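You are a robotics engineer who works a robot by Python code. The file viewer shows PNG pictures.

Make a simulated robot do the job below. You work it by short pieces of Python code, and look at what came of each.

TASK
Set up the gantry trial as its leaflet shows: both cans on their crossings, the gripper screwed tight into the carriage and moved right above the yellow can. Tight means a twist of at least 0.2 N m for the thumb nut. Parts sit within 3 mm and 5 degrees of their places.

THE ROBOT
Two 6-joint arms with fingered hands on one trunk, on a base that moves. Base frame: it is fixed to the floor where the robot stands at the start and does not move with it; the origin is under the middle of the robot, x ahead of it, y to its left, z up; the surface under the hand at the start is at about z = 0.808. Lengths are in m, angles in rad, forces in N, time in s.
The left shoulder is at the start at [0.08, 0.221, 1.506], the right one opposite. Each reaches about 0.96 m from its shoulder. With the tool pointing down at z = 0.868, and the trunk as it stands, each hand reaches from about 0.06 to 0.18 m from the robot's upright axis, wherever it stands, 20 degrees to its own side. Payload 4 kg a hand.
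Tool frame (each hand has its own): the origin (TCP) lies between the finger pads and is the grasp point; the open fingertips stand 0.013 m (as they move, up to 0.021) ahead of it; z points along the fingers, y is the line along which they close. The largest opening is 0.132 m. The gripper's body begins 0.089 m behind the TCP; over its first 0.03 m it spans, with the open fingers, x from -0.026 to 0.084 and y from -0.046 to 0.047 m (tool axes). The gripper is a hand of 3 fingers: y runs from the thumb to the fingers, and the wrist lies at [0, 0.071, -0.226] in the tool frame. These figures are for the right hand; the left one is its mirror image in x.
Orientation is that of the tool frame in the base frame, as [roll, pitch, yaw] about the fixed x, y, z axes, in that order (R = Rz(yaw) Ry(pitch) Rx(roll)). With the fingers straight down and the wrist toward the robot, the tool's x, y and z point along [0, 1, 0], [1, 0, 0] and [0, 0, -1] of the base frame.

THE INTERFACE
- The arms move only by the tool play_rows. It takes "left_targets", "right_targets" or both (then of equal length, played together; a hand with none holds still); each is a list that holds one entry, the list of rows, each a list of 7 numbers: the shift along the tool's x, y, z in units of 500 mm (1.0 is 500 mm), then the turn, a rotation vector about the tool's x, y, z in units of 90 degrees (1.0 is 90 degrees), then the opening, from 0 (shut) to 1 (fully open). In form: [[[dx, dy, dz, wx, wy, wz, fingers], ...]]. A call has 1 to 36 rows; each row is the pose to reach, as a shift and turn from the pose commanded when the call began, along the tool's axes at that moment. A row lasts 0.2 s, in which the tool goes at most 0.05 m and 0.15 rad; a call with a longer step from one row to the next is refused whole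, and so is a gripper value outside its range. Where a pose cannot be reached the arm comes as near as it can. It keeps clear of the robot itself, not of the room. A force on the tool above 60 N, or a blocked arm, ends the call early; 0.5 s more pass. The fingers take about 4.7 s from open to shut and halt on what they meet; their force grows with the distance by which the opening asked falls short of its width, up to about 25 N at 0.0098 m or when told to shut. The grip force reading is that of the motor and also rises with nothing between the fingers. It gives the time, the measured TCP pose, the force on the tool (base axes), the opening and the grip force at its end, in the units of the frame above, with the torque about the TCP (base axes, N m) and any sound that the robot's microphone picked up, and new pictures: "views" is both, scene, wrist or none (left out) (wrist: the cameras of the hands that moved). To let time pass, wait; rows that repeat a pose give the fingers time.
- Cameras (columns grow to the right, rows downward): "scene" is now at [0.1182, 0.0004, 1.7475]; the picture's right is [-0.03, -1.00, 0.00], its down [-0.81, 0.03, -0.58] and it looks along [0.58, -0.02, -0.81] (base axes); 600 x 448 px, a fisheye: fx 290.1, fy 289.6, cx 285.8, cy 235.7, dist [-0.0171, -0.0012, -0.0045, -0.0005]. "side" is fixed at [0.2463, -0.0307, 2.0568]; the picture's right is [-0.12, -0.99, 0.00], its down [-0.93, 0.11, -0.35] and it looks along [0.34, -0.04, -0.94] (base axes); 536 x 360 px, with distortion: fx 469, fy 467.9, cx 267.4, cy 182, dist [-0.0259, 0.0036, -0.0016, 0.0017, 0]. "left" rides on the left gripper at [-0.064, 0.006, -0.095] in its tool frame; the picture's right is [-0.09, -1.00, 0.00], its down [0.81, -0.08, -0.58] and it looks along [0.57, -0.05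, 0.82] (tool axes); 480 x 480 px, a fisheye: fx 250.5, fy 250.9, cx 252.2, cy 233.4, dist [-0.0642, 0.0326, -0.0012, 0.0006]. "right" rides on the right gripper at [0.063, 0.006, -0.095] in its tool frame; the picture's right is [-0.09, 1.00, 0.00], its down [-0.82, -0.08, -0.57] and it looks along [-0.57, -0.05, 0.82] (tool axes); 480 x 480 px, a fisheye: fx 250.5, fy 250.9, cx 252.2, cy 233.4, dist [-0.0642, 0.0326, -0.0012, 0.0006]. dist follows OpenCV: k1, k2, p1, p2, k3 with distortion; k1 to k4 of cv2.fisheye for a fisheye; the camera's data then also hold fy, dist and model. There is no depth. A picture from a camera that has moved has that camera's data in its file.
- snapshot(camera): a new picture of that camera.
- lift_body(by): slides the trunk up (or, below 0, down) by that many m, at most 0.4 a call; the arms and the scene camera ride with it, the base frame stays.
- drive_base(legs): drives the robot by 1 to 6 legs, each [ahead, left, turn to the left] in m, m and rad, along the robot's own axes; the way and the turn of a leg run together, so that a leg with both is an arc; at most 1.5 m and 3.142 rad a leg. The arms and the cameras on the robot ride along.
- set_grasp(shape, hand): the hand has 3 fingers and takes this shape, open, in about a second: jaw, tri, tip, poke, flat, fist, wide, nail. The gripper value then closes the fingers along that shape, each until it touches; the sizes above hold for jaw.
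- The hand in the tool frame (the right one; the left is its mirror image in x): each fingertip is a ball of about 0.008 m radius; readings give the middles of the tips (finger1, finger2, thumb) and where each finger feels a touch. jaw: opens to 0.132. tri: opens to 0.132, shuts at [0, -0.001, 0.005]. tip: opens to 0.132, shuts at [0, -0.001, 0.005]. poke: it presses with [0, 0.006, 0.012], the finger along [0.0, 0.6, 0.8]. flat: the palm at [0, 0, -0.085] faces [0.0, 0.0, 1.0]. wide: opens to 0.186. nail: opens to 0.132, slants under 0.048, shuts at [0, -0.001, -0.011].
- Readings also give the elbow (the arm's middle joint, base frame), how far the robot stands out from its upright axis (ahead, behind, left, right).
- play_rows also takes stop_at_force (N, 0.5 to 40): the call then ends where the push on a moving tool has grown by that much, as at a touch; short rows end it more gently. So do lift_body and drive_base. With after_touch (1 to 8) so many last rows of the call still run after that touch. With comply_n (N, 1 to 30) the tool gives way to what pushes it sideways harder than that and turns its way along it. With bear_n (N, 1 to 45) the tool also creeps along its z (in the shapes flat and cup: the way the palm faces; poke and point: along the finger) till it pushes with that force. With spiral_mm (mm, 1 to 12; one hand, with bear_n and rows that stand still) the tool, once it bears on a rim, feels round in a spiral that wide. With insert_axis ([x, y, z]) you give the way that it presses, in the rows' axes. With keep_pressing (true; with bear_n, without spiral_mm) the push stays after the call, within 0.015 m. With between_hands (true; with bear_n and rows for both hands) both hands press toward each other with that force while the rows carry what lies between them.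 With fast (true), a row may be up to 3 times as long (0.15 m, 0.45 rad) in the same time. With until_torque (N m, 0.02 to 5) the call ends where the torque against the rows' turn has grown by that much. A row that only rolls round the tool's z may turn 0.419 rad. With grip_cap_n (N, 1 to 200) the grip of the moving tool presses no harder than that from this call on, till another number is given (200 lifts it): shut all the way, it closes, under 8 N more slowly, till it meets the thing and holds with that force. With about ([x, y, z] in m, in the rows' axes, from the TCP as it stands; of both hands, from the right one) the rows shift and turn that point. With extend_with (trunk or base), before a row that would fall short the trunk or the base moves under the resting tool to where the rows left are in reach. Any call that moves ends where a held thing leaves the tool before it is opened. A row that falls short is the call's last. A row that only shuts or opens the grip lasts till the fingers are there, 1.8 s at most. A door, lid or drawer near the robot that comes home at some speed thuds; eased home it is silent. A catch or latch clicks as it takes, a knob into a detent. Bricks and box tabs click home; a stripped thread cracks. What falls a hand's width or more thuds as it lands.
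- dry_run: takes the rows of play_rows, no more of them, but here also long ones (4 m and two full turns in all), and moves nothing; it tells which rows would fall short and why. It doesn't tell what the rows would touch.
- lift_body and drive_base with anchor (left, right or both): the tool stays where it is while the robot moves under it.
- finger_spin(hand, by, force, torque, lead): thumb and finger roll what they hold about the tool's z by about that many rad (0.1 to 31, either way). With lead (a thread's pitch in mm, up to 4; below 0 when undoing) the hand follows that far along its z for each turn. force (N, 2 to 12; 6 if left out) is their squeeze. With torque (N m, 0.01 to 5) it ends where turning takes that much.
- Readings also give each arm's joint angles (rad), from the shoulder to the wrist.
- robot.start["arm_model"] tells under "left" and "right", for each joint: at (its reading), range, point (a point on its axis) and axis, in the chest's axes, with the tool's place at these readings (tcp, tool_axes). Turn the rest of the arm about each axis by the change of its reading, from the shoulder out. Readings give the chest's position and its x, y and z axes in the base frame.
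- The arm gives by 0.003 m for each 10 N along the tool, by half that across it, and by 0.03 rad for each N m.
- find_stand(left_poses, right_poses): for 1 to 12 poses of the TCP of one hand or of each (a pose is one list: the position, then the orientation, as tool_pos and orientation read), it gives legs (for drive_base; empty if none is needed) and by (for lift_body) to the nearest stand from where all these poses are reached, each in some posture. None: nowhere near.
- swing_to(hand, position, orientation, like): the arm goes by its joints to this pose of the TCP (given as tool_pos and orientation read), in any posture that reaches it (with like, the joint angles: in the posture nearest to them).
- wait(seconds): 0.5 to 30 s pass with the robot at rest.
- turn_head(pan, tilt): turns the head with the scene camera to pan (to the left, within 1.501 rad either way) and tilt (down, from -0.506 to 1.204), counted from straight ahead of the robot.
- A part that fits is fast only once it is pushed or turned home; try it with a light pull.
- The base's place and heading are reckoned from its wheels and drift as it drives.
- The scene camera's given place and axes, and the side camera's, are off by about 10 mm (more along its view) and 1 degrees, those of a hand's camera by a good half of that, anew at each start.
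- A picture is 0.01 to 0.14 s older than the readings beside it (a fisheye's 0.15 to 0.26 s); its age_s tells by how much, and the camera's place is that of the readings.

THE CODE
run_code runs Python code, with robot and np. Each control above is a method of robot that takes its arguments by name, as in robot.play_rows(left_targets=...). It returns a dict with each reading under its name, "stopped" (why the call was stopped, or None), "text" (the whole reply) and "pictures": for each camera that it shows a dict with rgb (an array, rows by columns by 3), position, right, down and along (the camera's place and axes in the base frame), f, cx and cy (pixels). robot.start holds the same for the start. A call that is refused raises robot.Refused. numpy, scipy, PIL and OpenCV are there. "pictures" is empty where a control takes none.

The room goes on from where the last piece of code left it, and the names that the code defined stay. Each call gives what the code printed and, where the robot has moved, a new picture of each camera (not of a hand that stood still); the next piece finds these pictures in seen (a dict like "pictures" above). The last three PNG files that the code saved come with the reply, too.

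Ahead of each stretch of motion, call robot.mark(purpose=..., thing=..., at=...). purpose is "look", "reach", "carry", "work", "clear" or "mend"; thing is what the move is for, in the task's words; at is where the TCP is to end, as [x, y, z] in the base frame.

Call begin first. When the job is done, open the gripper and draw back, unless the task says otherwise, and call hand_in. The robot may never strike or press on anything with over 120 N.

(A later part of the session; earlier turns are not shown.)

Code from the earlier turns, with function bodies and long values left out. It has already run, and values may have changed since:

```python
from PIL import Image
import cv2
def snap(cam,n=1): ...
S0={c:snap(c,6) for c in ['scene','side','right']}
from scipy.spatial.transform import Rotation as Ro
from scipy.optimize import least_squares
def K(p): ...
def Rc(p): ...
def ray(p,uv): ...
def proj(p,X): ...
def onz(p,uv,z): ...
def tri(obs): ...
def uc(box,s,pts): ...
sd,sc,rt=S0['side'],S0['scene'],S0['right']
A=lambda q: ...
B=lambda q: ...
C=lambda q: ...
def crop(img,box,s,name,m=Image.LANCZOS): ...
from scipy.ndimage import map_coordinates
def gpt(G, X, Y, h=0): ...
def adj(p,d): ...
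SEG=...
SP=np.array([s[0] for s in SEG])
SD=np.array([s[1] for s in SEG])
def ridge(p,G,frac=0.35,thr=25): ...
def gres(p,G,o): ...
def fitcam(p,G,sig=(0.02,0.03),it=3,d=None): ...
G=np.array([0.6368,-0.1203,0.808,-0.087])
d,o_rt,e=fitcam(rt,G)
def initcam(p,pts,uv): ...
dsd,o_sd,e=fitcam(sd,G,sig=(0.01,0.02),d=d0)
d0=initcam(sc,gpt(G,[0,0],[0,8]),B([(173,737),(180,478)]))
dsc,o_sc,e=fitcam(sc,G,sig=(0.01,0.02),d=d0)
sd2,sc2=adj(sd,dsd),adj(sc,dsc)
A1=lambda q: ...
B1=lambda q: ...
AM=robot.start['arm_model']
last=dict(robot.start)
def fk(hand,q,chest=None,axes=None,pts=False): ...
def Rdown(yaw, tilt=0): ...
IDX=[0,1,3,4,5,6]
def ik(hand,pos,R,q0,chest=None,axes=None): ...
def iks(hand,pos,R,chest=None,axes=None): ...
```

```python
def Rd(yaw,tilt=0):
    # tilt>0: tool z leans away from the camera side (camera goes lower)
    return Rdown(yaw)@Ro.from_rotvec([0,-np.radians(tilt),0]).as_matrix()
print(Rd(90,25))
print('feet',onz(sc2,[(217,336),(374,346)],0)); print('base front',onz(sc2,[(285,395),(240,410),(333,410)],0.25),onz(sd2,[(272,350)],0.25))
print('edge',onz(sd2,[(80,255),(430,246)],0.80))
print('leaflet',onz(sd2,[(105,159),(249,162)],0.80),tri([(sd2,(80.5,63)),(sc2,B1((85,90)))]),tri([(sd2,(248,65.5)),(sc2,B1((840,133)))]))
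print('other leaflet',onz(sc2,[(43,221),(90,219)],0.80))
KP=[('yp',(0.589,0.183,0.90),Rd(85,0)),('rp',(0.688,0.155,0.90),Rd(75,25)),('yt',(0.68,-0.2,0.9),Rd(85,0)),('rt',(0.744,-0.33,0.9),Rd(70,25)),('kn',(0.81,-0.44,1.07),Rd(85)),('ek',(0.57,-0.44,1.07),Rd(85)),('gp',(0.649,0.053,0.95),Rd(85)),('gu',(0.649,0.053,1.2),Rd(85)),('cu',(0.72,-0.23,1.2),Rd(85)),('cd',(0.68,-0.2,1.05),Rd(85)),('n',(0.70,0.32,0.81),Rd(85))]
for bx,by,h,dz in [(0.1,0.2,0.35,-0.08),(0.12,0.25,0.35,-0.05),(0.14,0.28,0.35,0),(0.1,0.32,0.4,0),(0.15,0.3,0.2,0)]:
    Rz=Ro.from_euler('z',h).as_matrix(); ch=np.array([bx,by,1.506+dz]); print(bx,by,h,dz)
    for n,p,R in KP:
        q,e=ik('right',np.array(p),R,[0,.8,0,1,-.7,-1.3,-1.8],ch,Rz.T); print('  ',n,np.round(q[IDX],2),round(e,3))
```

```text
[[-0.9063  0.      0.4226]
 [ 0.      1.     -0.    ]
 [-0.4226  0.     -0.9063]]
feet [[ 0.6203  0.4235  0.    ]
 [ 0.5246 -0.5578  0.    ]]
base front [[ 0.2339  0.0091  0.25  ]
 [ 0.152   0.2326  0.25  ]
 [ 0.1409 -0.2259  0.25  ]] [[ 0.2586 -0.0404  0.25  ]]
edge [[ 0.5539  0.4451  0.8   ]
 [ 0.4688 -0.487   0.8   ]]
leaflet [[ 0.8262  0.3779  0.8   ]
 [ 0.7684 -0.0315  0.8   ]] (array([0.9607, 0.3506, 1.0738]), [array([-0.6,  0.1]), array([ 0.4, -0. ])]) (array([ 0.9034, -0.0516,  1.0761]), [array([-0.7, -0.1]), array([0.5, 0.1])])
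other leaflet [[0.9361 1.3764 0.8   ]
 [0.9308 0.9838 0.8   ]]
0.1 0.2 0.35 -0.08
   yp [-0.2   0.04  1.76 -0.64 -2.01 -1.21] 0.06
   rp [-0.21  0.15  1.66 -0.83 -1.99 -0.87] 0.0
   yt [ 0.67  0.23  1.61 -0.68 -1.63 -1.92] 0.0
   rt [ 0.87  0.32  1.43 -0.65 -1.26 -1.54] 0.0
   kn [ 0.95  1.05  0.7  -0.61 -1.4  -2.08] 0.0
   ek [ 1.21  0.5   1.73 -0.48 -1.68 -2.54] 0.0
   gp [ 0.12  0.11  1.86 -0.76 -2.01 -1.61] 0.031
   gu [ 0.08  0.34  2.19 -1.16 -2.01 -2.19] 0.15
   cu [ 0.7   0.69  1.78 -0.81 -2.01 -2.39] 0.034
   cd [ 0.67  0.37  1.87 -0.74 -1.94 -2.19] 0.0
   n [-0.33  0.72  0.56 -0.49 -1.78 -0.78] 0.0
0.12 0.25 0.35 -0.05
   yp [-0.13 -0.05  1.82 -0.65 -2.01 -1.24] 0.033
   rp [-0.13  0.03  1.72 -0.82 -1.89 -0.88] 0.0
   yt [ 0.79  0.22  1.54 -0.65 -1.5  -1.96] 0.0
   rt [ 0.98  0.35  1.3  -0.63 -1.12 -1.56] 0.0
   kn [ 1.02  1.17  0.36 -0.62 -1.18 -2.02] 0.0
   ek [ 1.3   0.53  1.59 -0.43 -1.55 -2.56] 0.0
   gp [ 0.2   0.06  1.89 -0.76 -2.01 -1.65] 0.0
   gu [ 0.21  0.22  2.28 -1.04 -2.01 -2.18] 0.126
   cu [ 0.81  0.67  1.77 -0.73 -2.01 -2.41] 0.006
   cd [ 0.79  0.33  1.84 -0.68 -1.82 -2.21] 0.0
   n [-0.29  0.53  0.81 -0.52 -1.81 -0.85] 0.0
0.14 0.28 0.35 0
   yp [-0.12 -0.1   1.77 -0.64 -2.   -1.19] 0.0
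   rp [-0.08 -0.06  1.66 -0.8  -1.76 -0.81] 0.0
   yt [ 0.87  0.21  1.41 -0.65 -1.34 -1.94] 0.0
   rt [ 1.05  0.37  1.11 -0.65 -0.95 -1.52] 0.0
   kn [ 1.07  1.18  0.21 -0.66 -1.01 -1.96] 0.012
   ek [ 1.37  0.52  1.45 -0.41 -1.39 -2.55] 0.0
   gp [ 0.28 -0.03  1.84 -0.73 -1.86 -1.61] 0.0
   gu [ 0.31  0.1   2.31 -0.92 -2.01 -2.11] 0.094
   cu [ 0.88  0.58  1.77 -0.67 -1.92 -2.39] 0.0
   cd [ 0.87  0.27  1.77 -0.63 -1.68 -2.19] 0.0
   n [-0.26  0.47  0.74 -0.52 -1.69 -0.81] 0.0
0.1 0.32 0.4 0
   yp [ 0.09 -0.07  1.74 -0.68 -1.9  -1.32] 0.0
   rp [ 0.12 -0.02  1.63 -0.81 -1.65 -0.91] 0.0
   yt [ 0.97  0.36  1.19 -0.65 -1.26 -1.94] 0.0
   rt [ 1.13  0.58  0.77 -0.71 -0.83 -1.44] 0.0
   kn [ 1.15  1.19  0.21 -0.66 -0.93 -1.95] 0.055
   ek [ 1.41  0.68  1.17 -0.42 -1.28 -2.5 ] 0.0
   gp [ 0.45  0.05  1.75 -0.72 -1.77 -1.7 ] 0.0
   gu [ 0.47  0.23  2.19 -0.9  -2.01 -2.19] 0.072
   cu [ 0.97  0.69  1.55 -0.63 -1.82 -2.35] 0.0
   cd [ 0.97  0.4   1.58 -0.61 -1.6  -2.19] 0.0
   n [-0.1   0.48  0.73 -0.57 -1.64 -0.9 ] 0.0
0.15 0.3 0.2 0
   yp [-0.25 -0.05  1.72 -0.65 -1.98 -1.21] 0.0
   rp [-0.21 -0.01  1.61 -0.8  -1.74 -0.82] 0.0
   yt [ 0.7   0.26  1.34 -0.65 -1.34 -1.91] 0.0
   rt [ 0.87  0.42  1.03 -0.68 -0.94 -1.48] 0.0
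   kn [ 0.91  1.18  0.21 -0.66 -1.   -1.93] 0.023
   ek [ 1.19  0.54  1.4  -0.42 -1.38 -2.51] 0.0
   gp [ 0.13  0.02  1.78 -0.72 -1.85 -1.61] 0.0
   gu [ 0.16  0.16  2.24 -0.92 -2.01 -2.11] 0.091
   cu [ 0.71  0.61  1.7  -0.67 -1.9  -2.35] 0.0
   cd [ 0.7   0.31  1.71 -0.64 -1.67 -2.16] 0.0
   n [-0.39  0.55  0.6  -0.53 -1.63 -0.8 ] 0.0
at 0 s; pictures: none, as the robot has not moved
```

```python
from scipy.spatial.transform import Slerp
from scipy.ndimage import gaussian_filter1d
H='right'
def pose(r=None):
    r=last if r is None else r
    return np.array(r[H+'_tool_pos'],float),Ro.from_euler('xyz',r[H+'_orientation']).as_matrix()
OPEN=[1.0]
def mkrows(wps,v=0.04,w=0.12,op=None,blend=0.6,start=None,nmin=2):
    p0,R0=pose() if start is None else start
    Ps=[p0]+[np.array(a[0],float) for a in wps]; Rs=[R0]+[a[1] for a in wps]
    L=[max(np.linalg.norm(Ps[i+1]-Ps[i])/(wps[i][2] if len(wps[i])>2 else v),Ro.from_matrix(Rs[i].T@Rs[i+1]).magnitude()/w,1e-3) for i in range(len(wps))]
    T=np.r_[0,np.cumsum(L)]; acc=min(2.0,T[-1]); tot=T[-1]+acc; n=max(int(np.ceil(tot)),nmin)
    t=np.linspace(0,tot,n*10+1)
    s=np.where(t<acc,t**2/2/acc,np.where(t>tot-acc,T[-1]-(tot-t)**2/2/acc,t-acc/2)); s=np.clip(s,0,T[-1])
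    pp=np.array([np.interp(s,T,np.array(Ps)[:,k]) for k in range(3)]).T
    if len(wps)>1 and blend>0: pp=gaussian_filter1d(pp,10*blend,axis=0,mode='nearest'); pp[-1]=Ps[-1]
    rr=Slerp(T,Ro.from_matrix(Rs))(s)
    o=OPEN[0] if op is None else op
    rows=[]
    for i in range(10,len(t),10):
        rows.append([*(R0.T@(pp[i]-p0)/0.5),*(Ro.from_matrix(R0.T@rr[i].as_matrix()).as_rotvec()/(np.pi/2)),o])
    return [[float(x) for x in r] for r in rows]
def show(r):
    p,R=pose(r)
    print('t',r['time_s'],'stop:',r['stopped'],'| pos',p,'rpy',r[H+'_orientation'],'F',r[H+'_ft_force'],'M',r[H+'_moment'],'w',r[H+'_width'],'g',r[H+'_grip_force'],'q',np.round(r[H+'_joint angles'],2))
    for k in r:
        if k not in robot.start and k not in('pictures',): print('  ',k,':',r[k])
def upd(r):
    last.update({k:v for k,v in r.items() if k!='pictures'}); show(r); return r
def play(rows,**kw):
    r=robot.play_rows(right_targets=[rows],**kw); OPEN[0]=rows[-1][6]; return upd(r)
def go(wps,v=0.04,w=0.12,op=None,blend=0.6,nmin=2,**kw): return play(mkrows(wps,v,w,op,blend,nmin=nmin),**kw)
def dry(wps,**kw): 
    rows=mkrows(wps,**kw); print(len(rows),robot.dry_run(right_targets=[rows])['text'])
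W=lambda m:m/0.132
KP=[('pre',(0.56,0.17,1.03),Rd(110,25)),('yp',(0.589,0.183,0.90),Rd(110,25)),('rpre',(0.66,0.155,1.0),Rd(90,25)),('rp',(0.688,0.155,0.90),Rd(90,25)),('rup',(0.66,0.1,1.09),Rd(90,25)),('yt',(0.68,-0.2,0.9),Rd(90,25)),('rt',(0.744,-0.33,0.9),Rd(70,25)),('kn',(0.81,-0.44,1.07),Rd(85)),('ek',(0.57,-0.44,1.07),Rd(85)),('gp',(0.649,0.053,0.95),Rd(130)),('gu',(0.649,0.053,1.1),Rd(130)),('cu',(0.72,-0.23,1.2),Rd(130)),('cu',(0.72,-0.23,1.2),Rd(85)),('cd',(0.72,-0.23,1.05),Rd(85)),('n',(0.70,0.32,0.81),Rd(85))]
ch=np.array([0.196,0.273,1.506])
for n,p,R in KP:
    q,e=ik('right',np.array(p),R,[0,.8,0,1,-.7,-1.3,-1.8],ch,np.eye(3)); print('  ',n,np.round(q[IDX],2),round(e,3))
dry([((0.37,-0.10,1.03),Rd(110,25))])
```

```text
pre [-0.72 -0.37  2.32 -0.82 -1.77 -1.28] 0.0
   yp [-0.69 -0.31  1.9  -0.8  -1.49 -1.04] 0.0
   rpre [-0.54 -0.09  1.98 -0.84 -1.85 -1.14] 0.0
   rp [-0.5  -0.04  1.64 -0.8  -1.62 -0.95] 0.0
   rup [-0.39 -0.06  2.24 -0.87 -1.93 -1.45] 0.0
   yt [ 0.52 -0.05  1.66 -0.51 -0.96 -1.78] 0.0
   rt [ 0.61  0.32  1.18 -0.69 -1.03 -1.45] 0.0
   kn [ 0.66  1.11  0.35 -0.65 -1.12 -1.95] 0.0
   ek [ 0.94  0.44  1.58 -0.44 -1.46 -2.5 ] 0.0
   gp [-0.17 -0.11  1.93 -0.6  -1.44 -2.14] 0.0
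   gu [-0.17  0.04  2.24 -0.61 -1.82 -2.39] 0.0
   cu [ 0.51  0.49  1.94 -0.24 -1.75 -2.9 ] 0.0
   cu [ 0.43  0.56  1.79 -0.72 -1.97 -2.34] 0.0
   cd [ 0.43  0.37  1.61 -0.66 -1.68 -2.1 ] 0.0
   n [-0.66  0.76  0.21 -0.49 -1.5  -0.65] 0.004
19 right hand would fall short: row 1, 2, 3, 4, 5, 6, 7, 8, 9, 10, 11, 12, 13, 14, 15, 16, 17, 18, 19 (row 1: joint 5 at its end (1 is at the shoulder); short by 0.004 m and 0.017 rad; another posture of the arm reaches the last pose; with extend_with the robot looks for a place from which the rows are in reach)
right fingertips at the last pose, as now bent (base frame): [[0.333, -0.036, 1.023], [0.354, -0.028, 1.033], [0.394, -0.172, 1.029]]
at 0 s; pictures: scene, side
```

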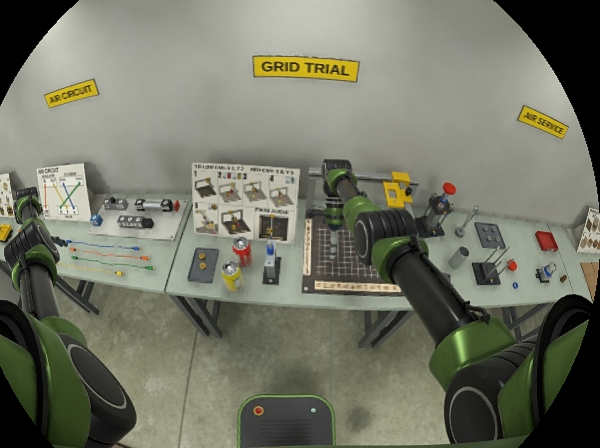

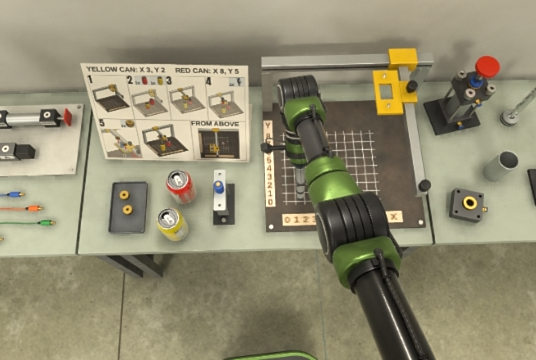

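```python
q0=np.array(last['right_joint angles']); q1,e=ik('right',np.array((0.375,-0.10,1.03)),Rd(110,25),[-0.72,-0.37,0,2.32,-0.82,-1.77,-1.28]); print(q1,e)
wps=[]
for s in np.linspace(0,1,9)[1:]:
    q=q0+(q1-q0)*s; q[5]=q0[5]+(q1[5]-q0[5])*s**0.6; q[0]=q0[0]+(q1[0]-q0[0])*s**1.8
    p,R,PP=fk('right',q,pts=True); wps.append((p,R)); print(np.round(s,2),p,R[:,2],PP[5])
wps[-1]=((0.375,-0.10,1.03),Rd(110,25))
dry(wps)
```

```text
[-0.7054 -0.3521  0.      2.3082 -0.8157 -1.7596 -1.298 ] 5.5467524422513276e-14
0.12 [ 0.6739 -0.1474  0.9516] [ 0.1554  0.0262 -0.9875] [ 0.7075 -0.1408  1.1856]
0.25 [ 0.6624 -0.1388  0.9288] [ 0.2499  0.0553 -0.9667] [ 0.669  -0.1247  1.1647]
0.38 [ 0.636  -0.1242  0.9171] [ 0.3135  0.0876 -0.9456] [ 0.619  -0.1035  1.152 ]
0.5 [ 0.5968 -0.1077  0.9165] [ 0.3519  0.1184 -0.9285] [ 0.5586 -0.0815  1.1484]
0.62 [ 0.5474 -0.0936  0.9273] [ 0.3716  0.1422 -0.9174] [ 0.4895 -0.0632  1.1545]
0.75 [ 0.4911 -0.0858  0.9498] [ 0.3803  0.155  -0.9118] [ 0.4143 -0.0525  1.1709]
0.88 [ 0.432  -0.0874  0.984 ] [ 0.3863  0.1553 -0.9092] [ 0.3368 -0.0528  1.1976]
1.0 [ 0.375 -0.1    1.03 ] [ 0.3971  0.1445 -0.9063] [ 0.2612 -0.0663  1.2345]
19 every row is in reach
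right fingertips at the last pose, as now bent (base frame): [[0.338, -0.036, 1.023], [0.359, -0.028, 1.033], [0.399, -0.172, 1.029]]
at 0 s; pictures: scene, side
```

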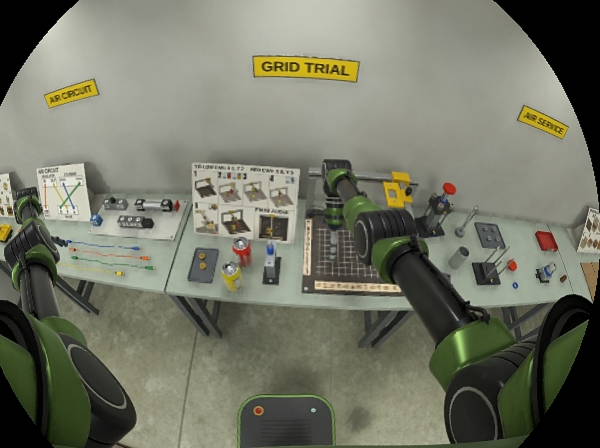

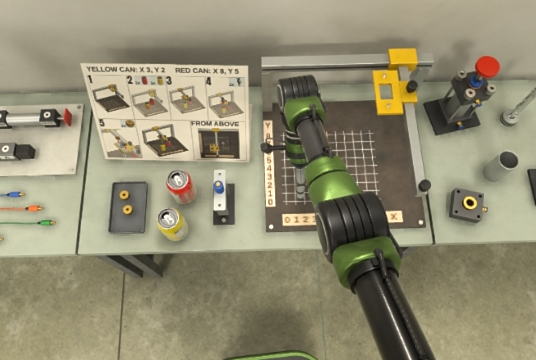

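```python
p0,R0=pose(); p1=np.array((0.375,-0.10,1.03))
wps=[]
for s in np.linspace(0,1,9)[1:]:
    p=p0+(p1-p0)*s**1.5; p[2]=p0[2]+(p1[2]-p0[2])*s**3-0.012*np.sin(np.pi*s)
    wps.append((p,Rd(110*s,25*s)@Ro.from_rotvec([-0.12*np.sin(np.pi*s**0.7),0,0]).as_matrix()))
rows=mkrows(wps,op=W(0.105))
t=robot.dry_run(right_targets=[rows])['text']; print(len(rows),t)
if t.startswith('every'):
    robot.mark(purpose='reach',thing='yellow can',at=[0.375,-0.10,1.03])
    r=play(rows)
    S1={c:snap(c,4) for c in ['scene','side','right']}; S1['pose']=pose()
    crop(S1['right']['rgb'],(0,0,480,480),2.2,'a.png')
```

```text
19 right hand would fall short: row 2, 3, 4, 5, 6, 7, 8, 9, 10, 11, 12, 13, 14, 15, 16, 17, 18, 19 (row 2: joint 5 at its end (1 is at the shoulder); short by 0.006 m and 0.087 rad; another posture of the arm reaches the last pose; with extend_with the robot looks for a place from which the rows are in reach)
right fingertips at the last pose, as now bent (base frame): [[0.338, -0.036, 1.023], [0.359, -0.028, 1.033], [0.399, -0.172, 1.029]]
at 0 s; pictures: scene, side
```

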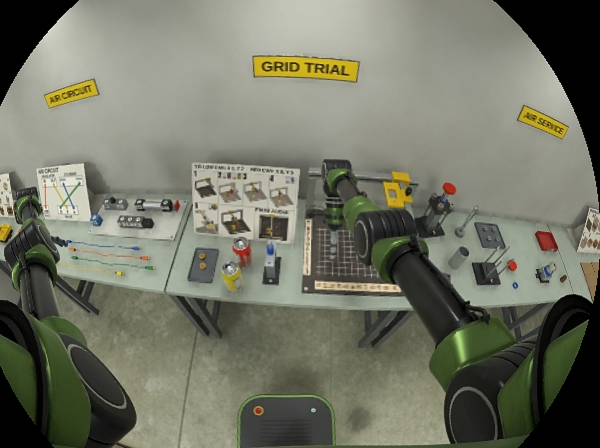

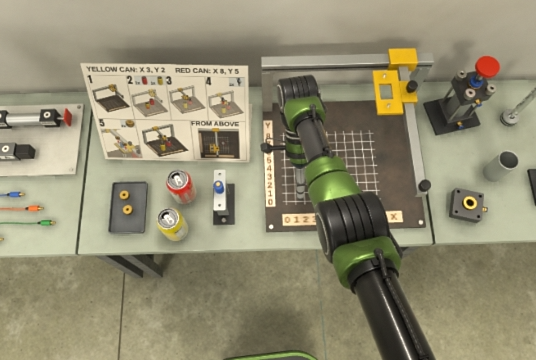

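```python
wps=[]
for s in np.linspace(0,1,9)[1:]:
    q=q0+(q1-q0)*s; q[5]=q0[5]+(q1[5]-q0[5])*s**0.6; q[0]=q0[0]+(q1[0]-q0[0])*s**2.2; q[1]+=0.11*np.sin(np.pi*s)
    p,R=fk('right',q); wps.append((p,R)); print(p)
wps[-1]=((0.375,-0.10,1.03),Rd(110,25))
rows=mkrows(wps,op=W(0.105))
t=robot.dry_run(right_targets=[rows])['text']; print(len(rows),t)
if t.startswith('every'):
    robot.mark(purpose='reach',thing='yellow can',at=[0.375,-0.10,1.03])
    r=play(rows); print(r['text'])
    S1={c:snap(c,4) for c in ['scene','side','right']}; S1['pose']=pose()
    crop(S1['right']['rgb'],(0,0,480,480),2.2,'a.png')
```

```text
[ 0.6971 -0.1495  0.9773]
[ 0.7066 -0.1449  0.9762]
[ 0.6948 -0.1323  0.9773]
[ 0.6608 -0.1144  0.978 ]
[ 0.6058 -0.0963  0.9792]
[ 0.5341 -0.0843  0.9847]
[ 0.4535 -0.0846  0.9999]
[ 0.375 -0.1    1.03 ]
20 every row is in reach
right fingertips at the last pose, as now bent (base frame): [[0.338, -0.036, 1.023], [0.359, -0.028, 1.033], [0.399, -0.172, 1.029]]
t 5.3 stop: None | pos [ 0.3715 -0.1023  1.0319] rpy [-3.14, 0.44, -2.799] F [0.5, 0.2, -0.9] M [-0.02, -0.03, -0.01] w 0.1056 g 0.1 q [-0.71 -0.37  0.    2.33 -0.82 -1.77 -1.29]
   right joints allow a turn about the tool's z of : [0.349, -1.571]
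time_s: 5.3
left_tool_pos: [0.4754, 0.7523, 1.118]
left_orientation: [-3.142, 0.0, 1.571]
left_ft_force: [0.4, 0.3, 0.0]
left_moment: [0.01, -0.01, 0.04]
left_width: 0.1318
left_grip_force: 0.1
left_shape: jaw
left_fingertips: [[-0.0119, 0.0739, 0.0048], [0.0123, 0.0739, 0.006], [0.0006, -0.0756, 0.0039]]
left_joint angles: [0.852, 1.232, 0.0, 0.243, -0.541, -1.925, -0.925]
left_elbow: [0.3199, 0.5002, 1.4159]
right_tool_pos: [0.3715, -0.1023, 1.0319]
right_orientation: [-3.14, 0.44, -2.799]
right_ft_force: [0.5, 0.2, -0.9]
right_moment: [-0.02, -0.03, -0.01]
right_width: 0.1056
right_grip_force: 0.1
right_shape: jaw
right_fingertips: [[0.0125, 0.0612, 0.0049], [-0.012, 0.0615, 0.0051], [0.0005, -0.0622, 0.0044]]
right_joint angles: [-0.712, -0.37, 0.0, 2.33, -0.822, -1.766, -1.292]
right_elbow: [0.0058, -0.2861, 1.1429]
right joints allow a turn about the tool's z of: [0.349, -1.571]
trunk travel left (down, up): [-0.759, 0.081]
robot x, y, heading: [0.0008, 0.0002, 0.001]
stands out: [0.613, 0.29, 0.806, 0.363]
chest position: [0.0036, 0.0023, 1.5054]
chest axes: [[1.0, 0.0, -0.0019], [0.0, 1.0, -0.0017], [0.0019, 0.0017, 1.0]]
head pan, tilt: [-0.033, 0.944]
at 5 s; pictures: scene, right, side, a.png
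```

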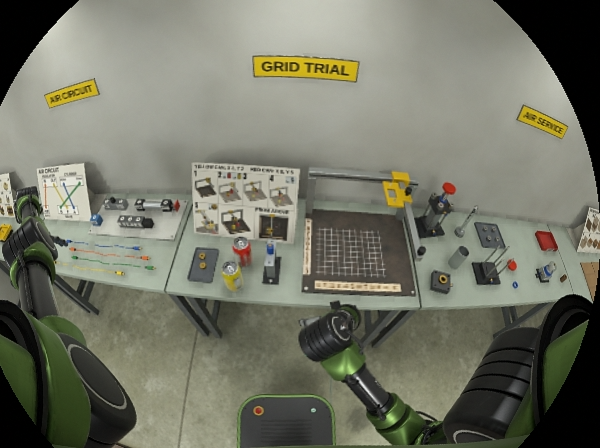

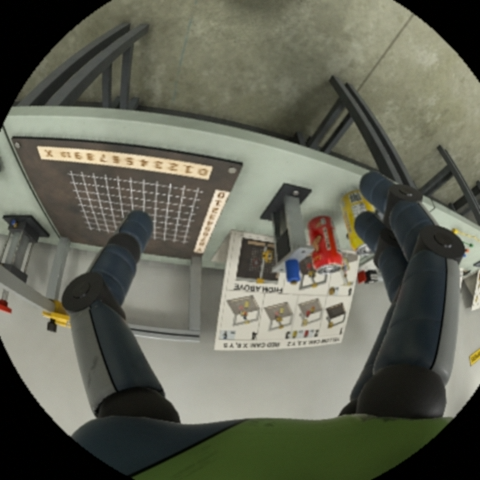

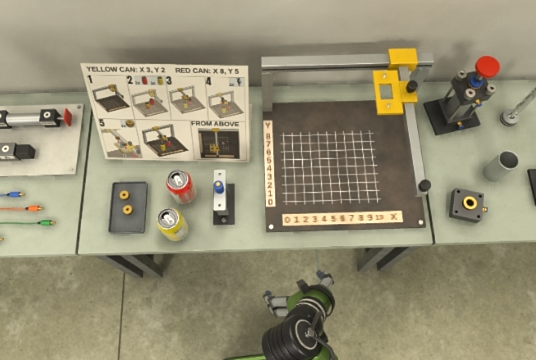

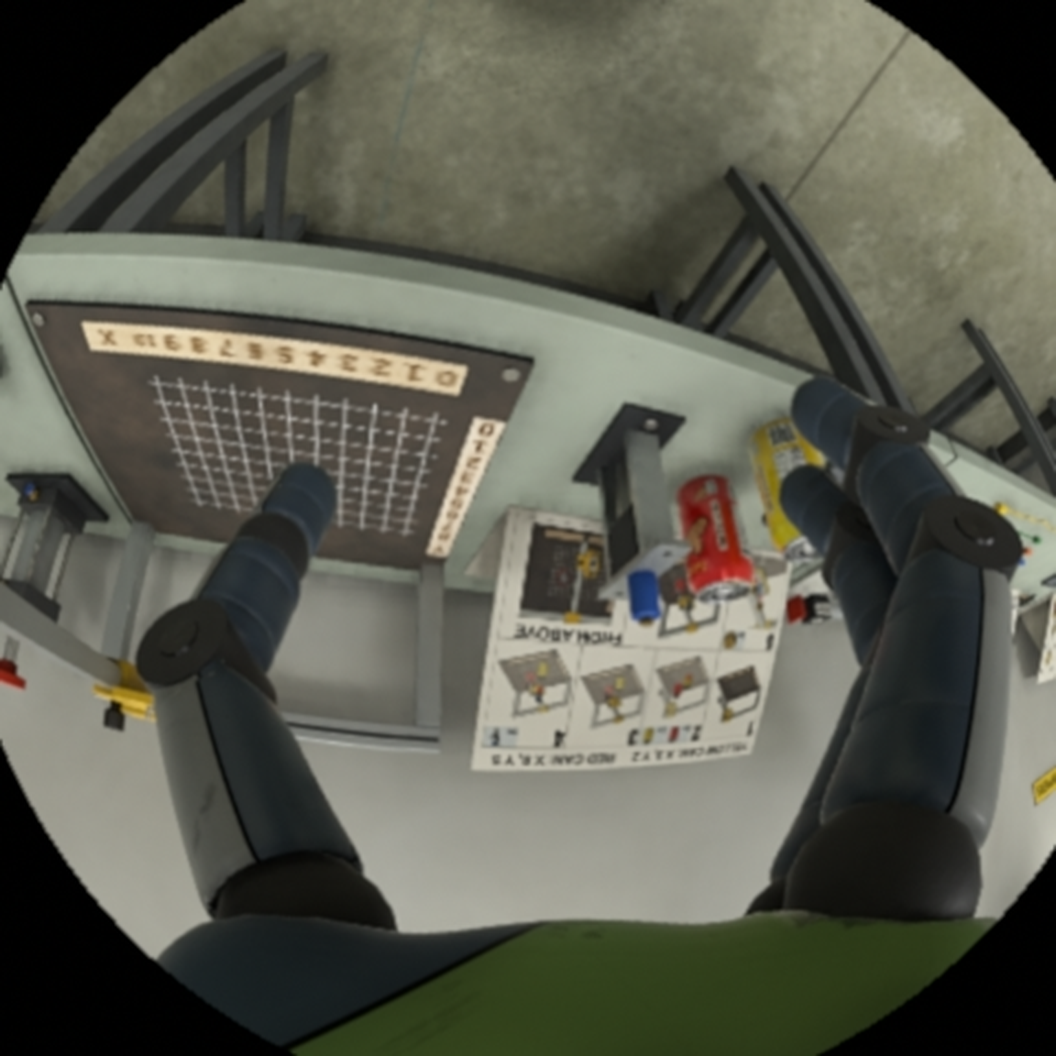

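```python
print(onz(S1['right'],C([(735,172),(320,60)]),0.03))
robot.mark(purpose='reach',thing='yellow can',at=[0.567,0.178,1.032])
r=upd(robot.drive_base(legs=[[0.195,0.28,0]])); print(r['robot x, y, heading'],r['chest position'])
def look(cams=('scene','side','right'),n=4):
    S={c:snap(c,n) for c in cams}; S['pose']=pose(); return S
S2=look()
crop(S2['right']['rgb'],(0,0,480,480),2.2,'a.png')
```

```text
[[ 0.6012  0.3875  0.03  ]
 [ 0.5315 -0.4659  0.03  ]]
t 8.5 stop: None | pos [0.5645 0.1725 1.0329] rpy [-3.14, 0.439, -2.799] F [-0.8, -0.1, 0.9] M [0.0, -0.01, 0.02] w 0.1056 g 0.1 q [-0.71 -0.37  0.    2.33 -0.82 -1.77 -1.29]
[0.194, 0.2762, -0.004] [0.1952, 0.2772, 1.5059]
at 8 s; pictures: scene, right, left, side, a.png
```

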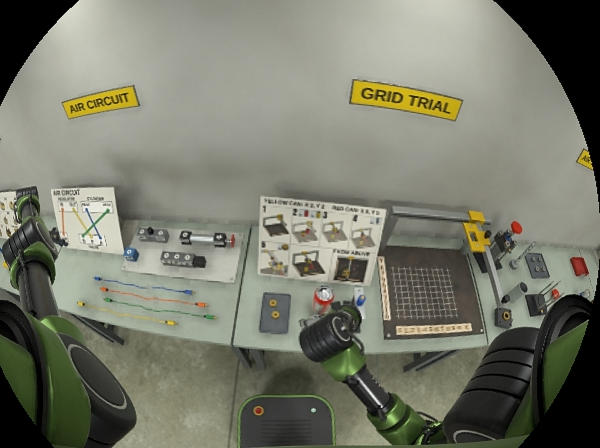

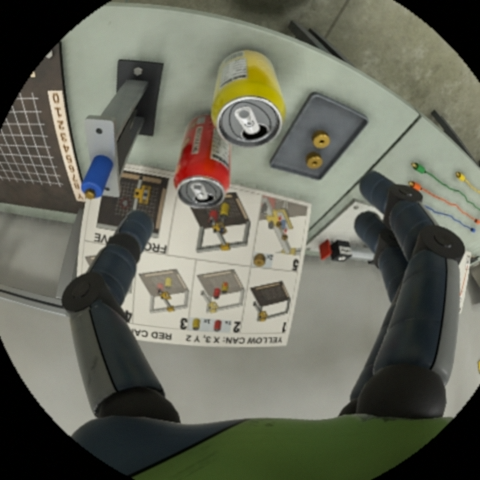

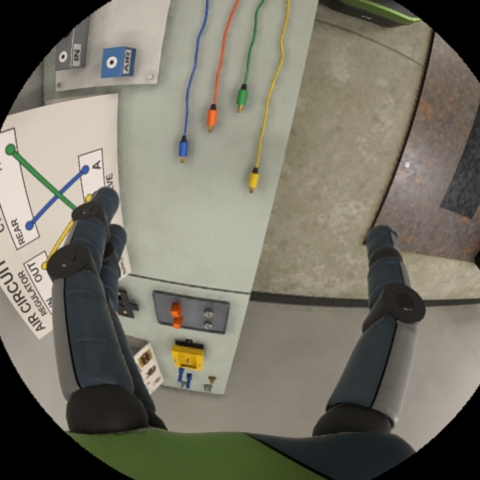

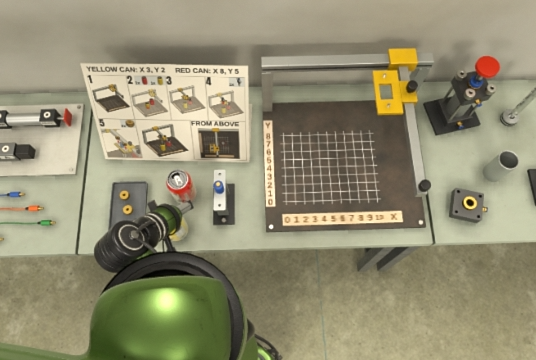

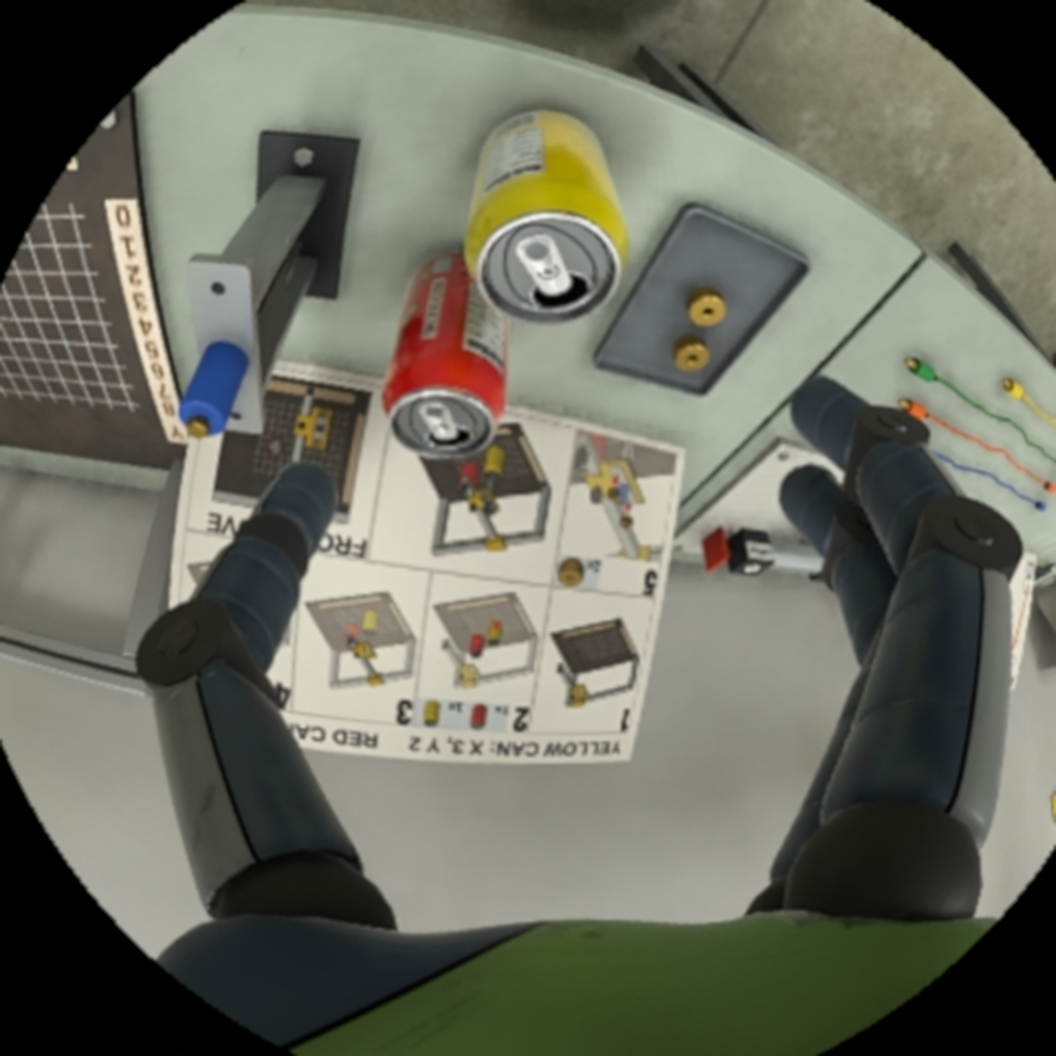

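```python
def vview(p,target,half,size=500,up=(0,0,1)):
    # virtual pinhole looking at target; half = half width in m at the target
    a=np.array(target)-p['position']; D=np.linalg.norm(a); a/=D
    r=np.cross(a,up); r/=np.linalg.norm(r); d=np.cross(a,r); f=size/2/(half/D)
    v=dict(position=p['position'],right=r,down=d,along=a,f=f,fy=f,cx=size/2,cy=size/2,dist=np.zeros(5),model='radial',src=p)
    u,w=np.meshgrid(np.arange(size),np.arange(size))
    X=p['position']+a+((u.ravel()-size/2)/f)[:,None]*r+((w.ravel()-size/2)/f)[:,None]*d
    m=proj(p,X).reshape(size,size,2).astype(np.float32)
    v['rgb']=cv2.remap(p['rgb'],m[...,0],m[...,1],cv2.INTER_CUBIC); return v
def back(v,uv): return proj(v['src'],v['position']+ray(v,uv))
def draw(v,X,col=(0,255,0),r=1):
    for u in proj(v,X):
        if np.all(np.abs(u)<5000): cv2.circle(v['rgb'],(int(round(u[0])),int(round(u[1]))),r,col,-1)
def tile(vs,name,cols=None):
    ims=[v['rgb'] if isinstance(v,dict) else v for v in vs]; cols=cols or len(ims)
    while len(ims)%cols: ims.append(np.zeros_like(ims[0]))
    Image.fromarray(np.vstack([np.hstack(ims[i:i+cols]) for i in range(0,len(ims),cols)])).save(name)
def circ(c,r,n=48,nrm=(0,0,1)):
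    nrm=np.array(nrm,float); nrm/=np.linalg.norm(nrm); a=np.cross(nrm,[0.3,1,0.1]); a/=np.linalg.norm(a); b=np.cross(nrm,a); t=np.linspace(0,2*np.pi,n,endpoint=False)
    return np.array(c)+r*(np.cos(t)[:,None]*a+np.sin(t)[:,None]*b)
S2['tips']=np.array(last['right_fingertips'])
p,R=S2['pose']; vs=[]
for t in S2['tips']:
    c=p+R@t; v=vview(S2['right'],c,0.02,400,up=-R[:,0]); draw(v,circ(c,0.008,nrm=c-v['position'])); vs.append(v)
tile(vs,'a.png')
print(R.T@(S2['right']['position']-p),R.T@Rc(S2['right']))
for S in (S1,): p,R=S['pose']; print(R.T@(S['right']['position']-p),R.T@Rc(S['right']))
p,R=pose(robot.start); S0['pose']=(p,R); print(R.T@(S0['right']['position']-p),R.T@Rc(S0['right']))
tile([vview(S2['right'],(0.87,0.2,0.94),0.2,1100)],'b.png')
vs=[]
for S,c in ((S1,'right'),(S2,'right'),(S2,'scene')):
    v=vview(S[c] if c=='right' else adj(S[c],dsc),gpt(G,4,4),0.17,500); draw(v,gpt(G,*np.mgrid[0:11,0:9].reshape(2,-1))); vs.append(v)
tile(vs,'c.png')
```

```text
[ 0.0638  0.0062 -0.0953] [[-0.091  -0.8136 -0.5743]
 [ 0.9959 -0.0743 -0.0526]
 [ 0.0001 -0.5767  0.8169]]
[ 0.0631  0.0062 -0.0966] [[-0.0895 -0.8148 -0.5727]
 [ 0.996  -0.074  -0.0505]
 [-0.0012 -0.5749  0.8182]]
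[ 0.0616  0.0074 -0.0972] [[-0.0919 -0.816  -0.5707]
 [ 0.9958 -0.0753 -0.0528]
 [ 0.0001 -0.5732  0.8194]]
at 8 s; pictures: a.png, b.png, c.png
```

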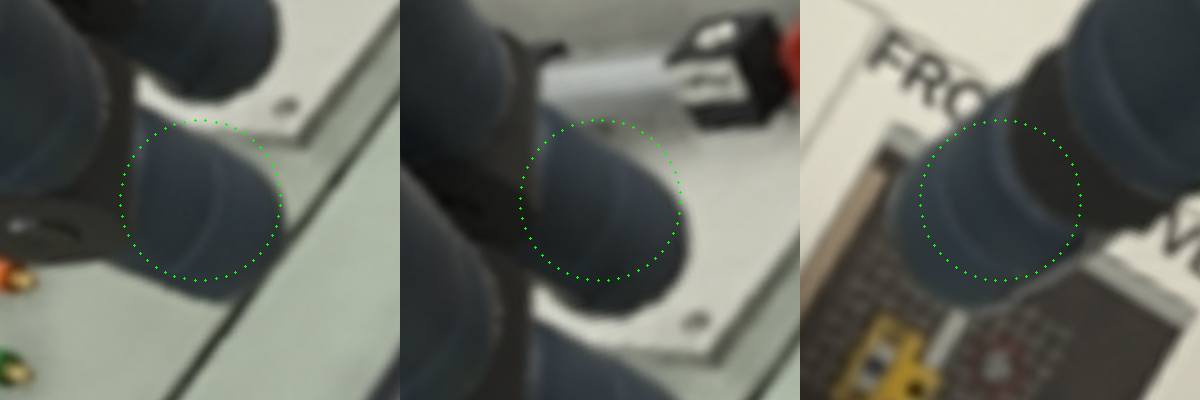

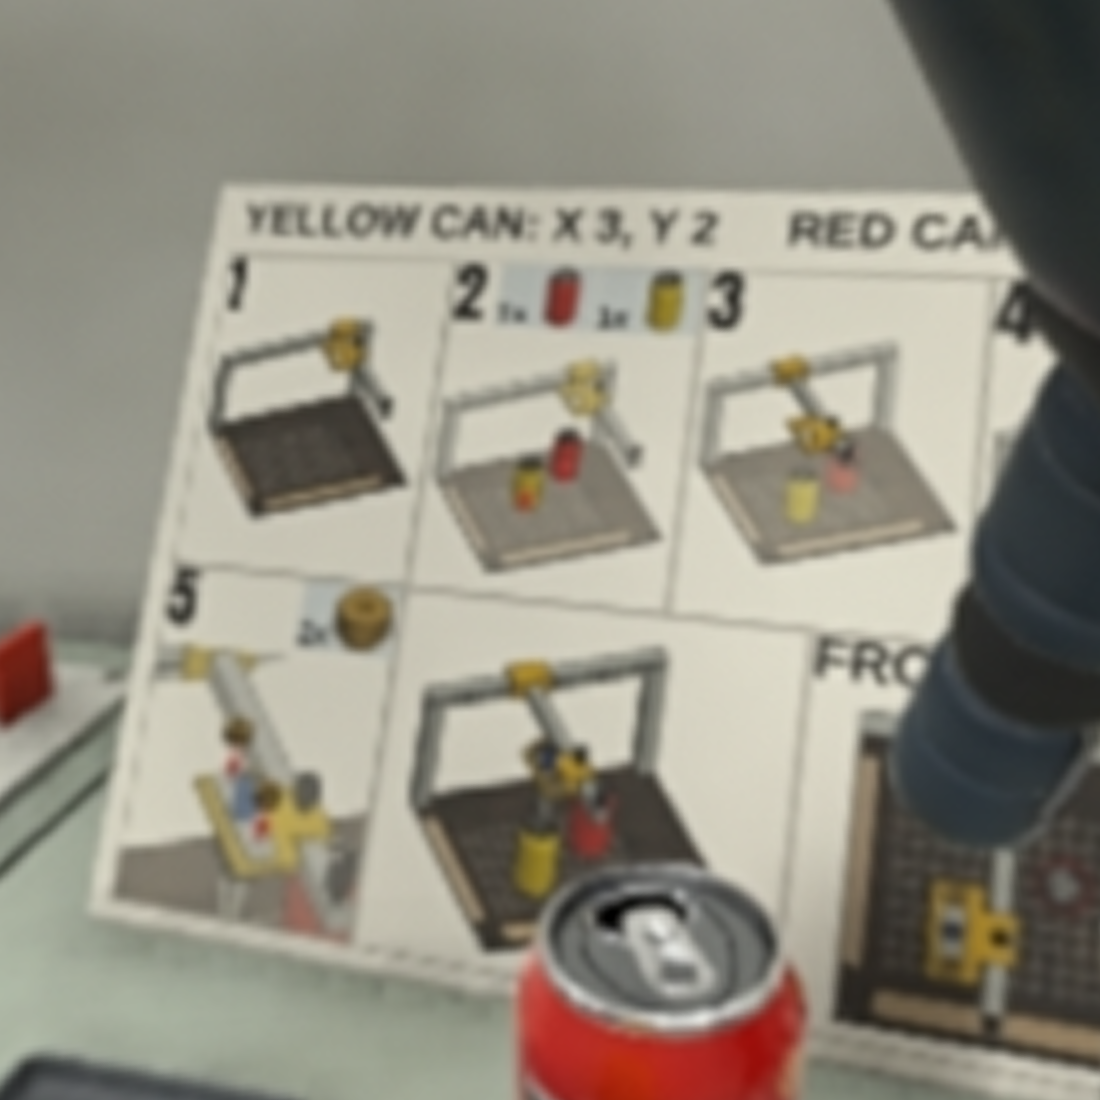

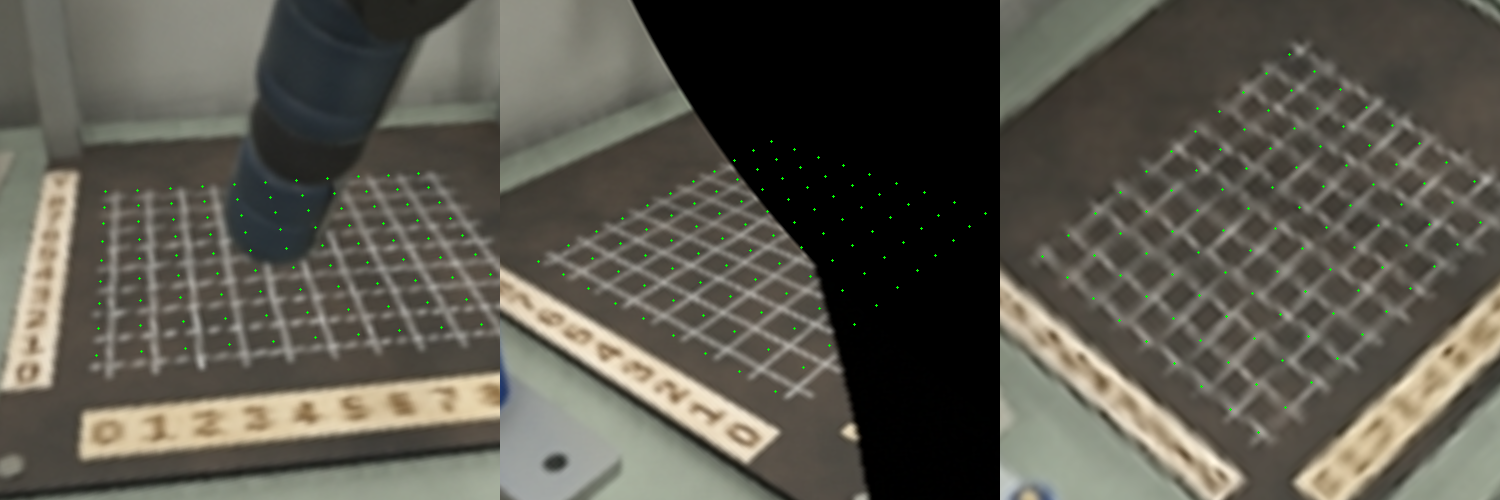

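```python
def manfit(v,gp,uv,sig=(0.01,0.02)):
    p=v['src']; d0=initcam(p,gpt(G,*np.array(gp).T),back(v,uv)); d,o,e=fitcam(p,G,sig=sig,d=d0); print(d,len(o),e); return o
o1=manfit(vs[0],[(0,0),(0,8),(8,0)],[(109,366),(116,199),(463,338)])
o2=manfit(vs[1],[(0,0),(0,8)],[(295,392),(52,259)])
o2s=manfit(vs[2],[(0,0),(0,8),(10,8)],[(259,433),(43,255),(299,49)])
_,o1s,e=fitcam(S1['scene'],G,sig=(0.01,0.02),d=dsc); print(len(o1s),e)
_,o1d,e=fitcam(S1['side'],G,sig=(0.01,0.02),d=dsd); print(len(o1d),e)
# views: name -> (picture, camera kind, before drive?, grid obs)
V={'r0':(S0['right'],'r',1,o_rt),'r1':(S1['right'],'r',1,o1),'r2':(S2['right'],'r',0,o2),'s1':(S1['scene'],'s',1,o1s),'s2':(S2['scene'],'s',0,o2s),'d1':(S1['side'],'d',1,o1d)}
PT={}  # name -> {view: uv}
CAL=dict(r=np.zeros(6),s=dsc.copy(),d=dsd.copy(),G=G.copy(),dr=np.zeros(3),e={})
def drift(p,dr):
    Rz=Ro.from_euler('z',dr[2]).as_matrix(); q=dict(p); q['position']=Rz@p['position']+[dr[0],dr[1],0]
    for k in('right','down','along'): q[k]=Rz@p[k]
    return q
def cam(n,C_=None):
    C_=C_ or CAL; p,k,b,o=V[n]; q=adj(p,C_[k]+C_['e'].get(n,np.zeros(6))); return drift(q,C_['dr']) if b else q
def bundle():
    names=list(V); pn=list(PT)
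    X0=[tri([(cam(n),uv) for n,uv in PT[a].items()])[0] for a in pn]
    def unp(x): return dict(r=x[:6],s=x[6:12],d=x[12:18],G=x[18:22],dr=x[22:25],e={n:x[25+6*i:31+6*i] for i,n in enumerate(names)}),x[25+6*len(names):].reshape(-1,3)
    def f(x):
        c,X=unp(x); r=[c['r']/([.004]*3+[.008]*3),c['s']/([.01]*3+[.015]*3),c['d']/([.012]*3+[.015]*3),c['dr']/[.005,.005,.006],[(c['G'][2]-0.808)/0.006]]
        for n in names:
            q=cam(n,c); r.append(c['e'][n]/([.0007]*3+[.002]*3))
            if V[n][3] is not None: r.append(gres(q,c['G'],V[n][3])/0.5)
            ii=[i for i,a in enumerate(pn) if n in PT[a]]
            if ii: r.append(((proj(q,X[ii])-np.array([PT[pn[i]][n] for i in ii]))/0.4).ravel())
        return np.concatenate(r)
    x0=np.concatenate([CAL['r'],CAL['s'],CAL['d'],CAL['G'],CAL['dr']]+[CAL['e'].get(n,np.zeros(6)) for n in names]+X0)
    s=least_squares(f,x0,x_scale=0.001,loss='soft_l1',f_scale=2,max_nfev=15); c,X=unp(s.x); CAL.update(c); CAL['X']=dict(zip(pn,X))
    sg=np.sqrt(np.diag(np.linalg.inv(s.jac.T@s.jac)))
    for k in('r','s','d','G','dr'): print(k,c[k])
    print('sig r',sg[:6],'G',sg[18:22])
    for n in names: print(n,np.round(c['e'][n]*1000,1),end='; ')
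    print()
    for a in pn: print(a,CAL['X'][a],{n:float(np.round(np.linalg.norm(proj(cam(n),CAL['X'][a])[0]-uv),1)) for n,uv in PT[a].items()})
bundle()
vsA=[vview(cam(n),(0.64,0.05,0.89),0.1,500) for n in('r1','r2','d1')]; tile(vsA,'a.png')
vsB=[vview(cam(n),(0.64,0.165,0.89),0.1,500) for n in('r1','r2','d1')]; tile(vsB,'b.png')
vsC=[vview(cam(n),(0.67,0.31,0.81),0.1,500) for n in('s2','r2','d1')]; tile(vsC,'c.png')
```

```text
[ 0.0006  0.0027  0.0088 -0.0082  0.0065  0.0033] 234 0.13013009095618377
[ 0.0019  0.0038  0.0084 -0.0039  0.0055  0.004 ] 128 0.09079504397072471
[ 0.0155  0.0126  0.0065  0.0113 -0.0132 -0.0025] 271 0.22760091556622145
222 0.24326991989287877
350 0.16316585921467108
r [-0.0031  0.0041  0.0027 -0.0079  0.0018  0.0055]
s [-0.0035  0.0048  0.0081  0.0117 -0.0079 -0.013 ]
d [-0.0025 -0.0005  0.0166 -0.0051  0.0009  0.0039]
G [ 0.633  -0.1266  0.8119 -0.0922]
dr [-0.0003  0.0008 -0.0011]
sig r [0.0011 0.0028 0.0024 0.0018 0.0038 0.0033] G [0.0016 0.0015 0.0034 0.005 ]
r0 [-0.1  0.1 -0.  -1.5 -0.9  0.4]; r1 [ 0.1  0.   0.1 -0.1  0.9 -0.2]; r2 [-0.1 -0.   0.   1.1  0.1  0.1]; s1 [ 0.1  0.1  0.2 -0.4 -0.2  0.1]; s2 [-0.1 -0.1 -0.1  0.6  0.1 -0.3]; d1 [-0.  -0.   0.  -0.1  0.   0.1];
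at 8 s; pictures: a.png, b.png, c.png
```

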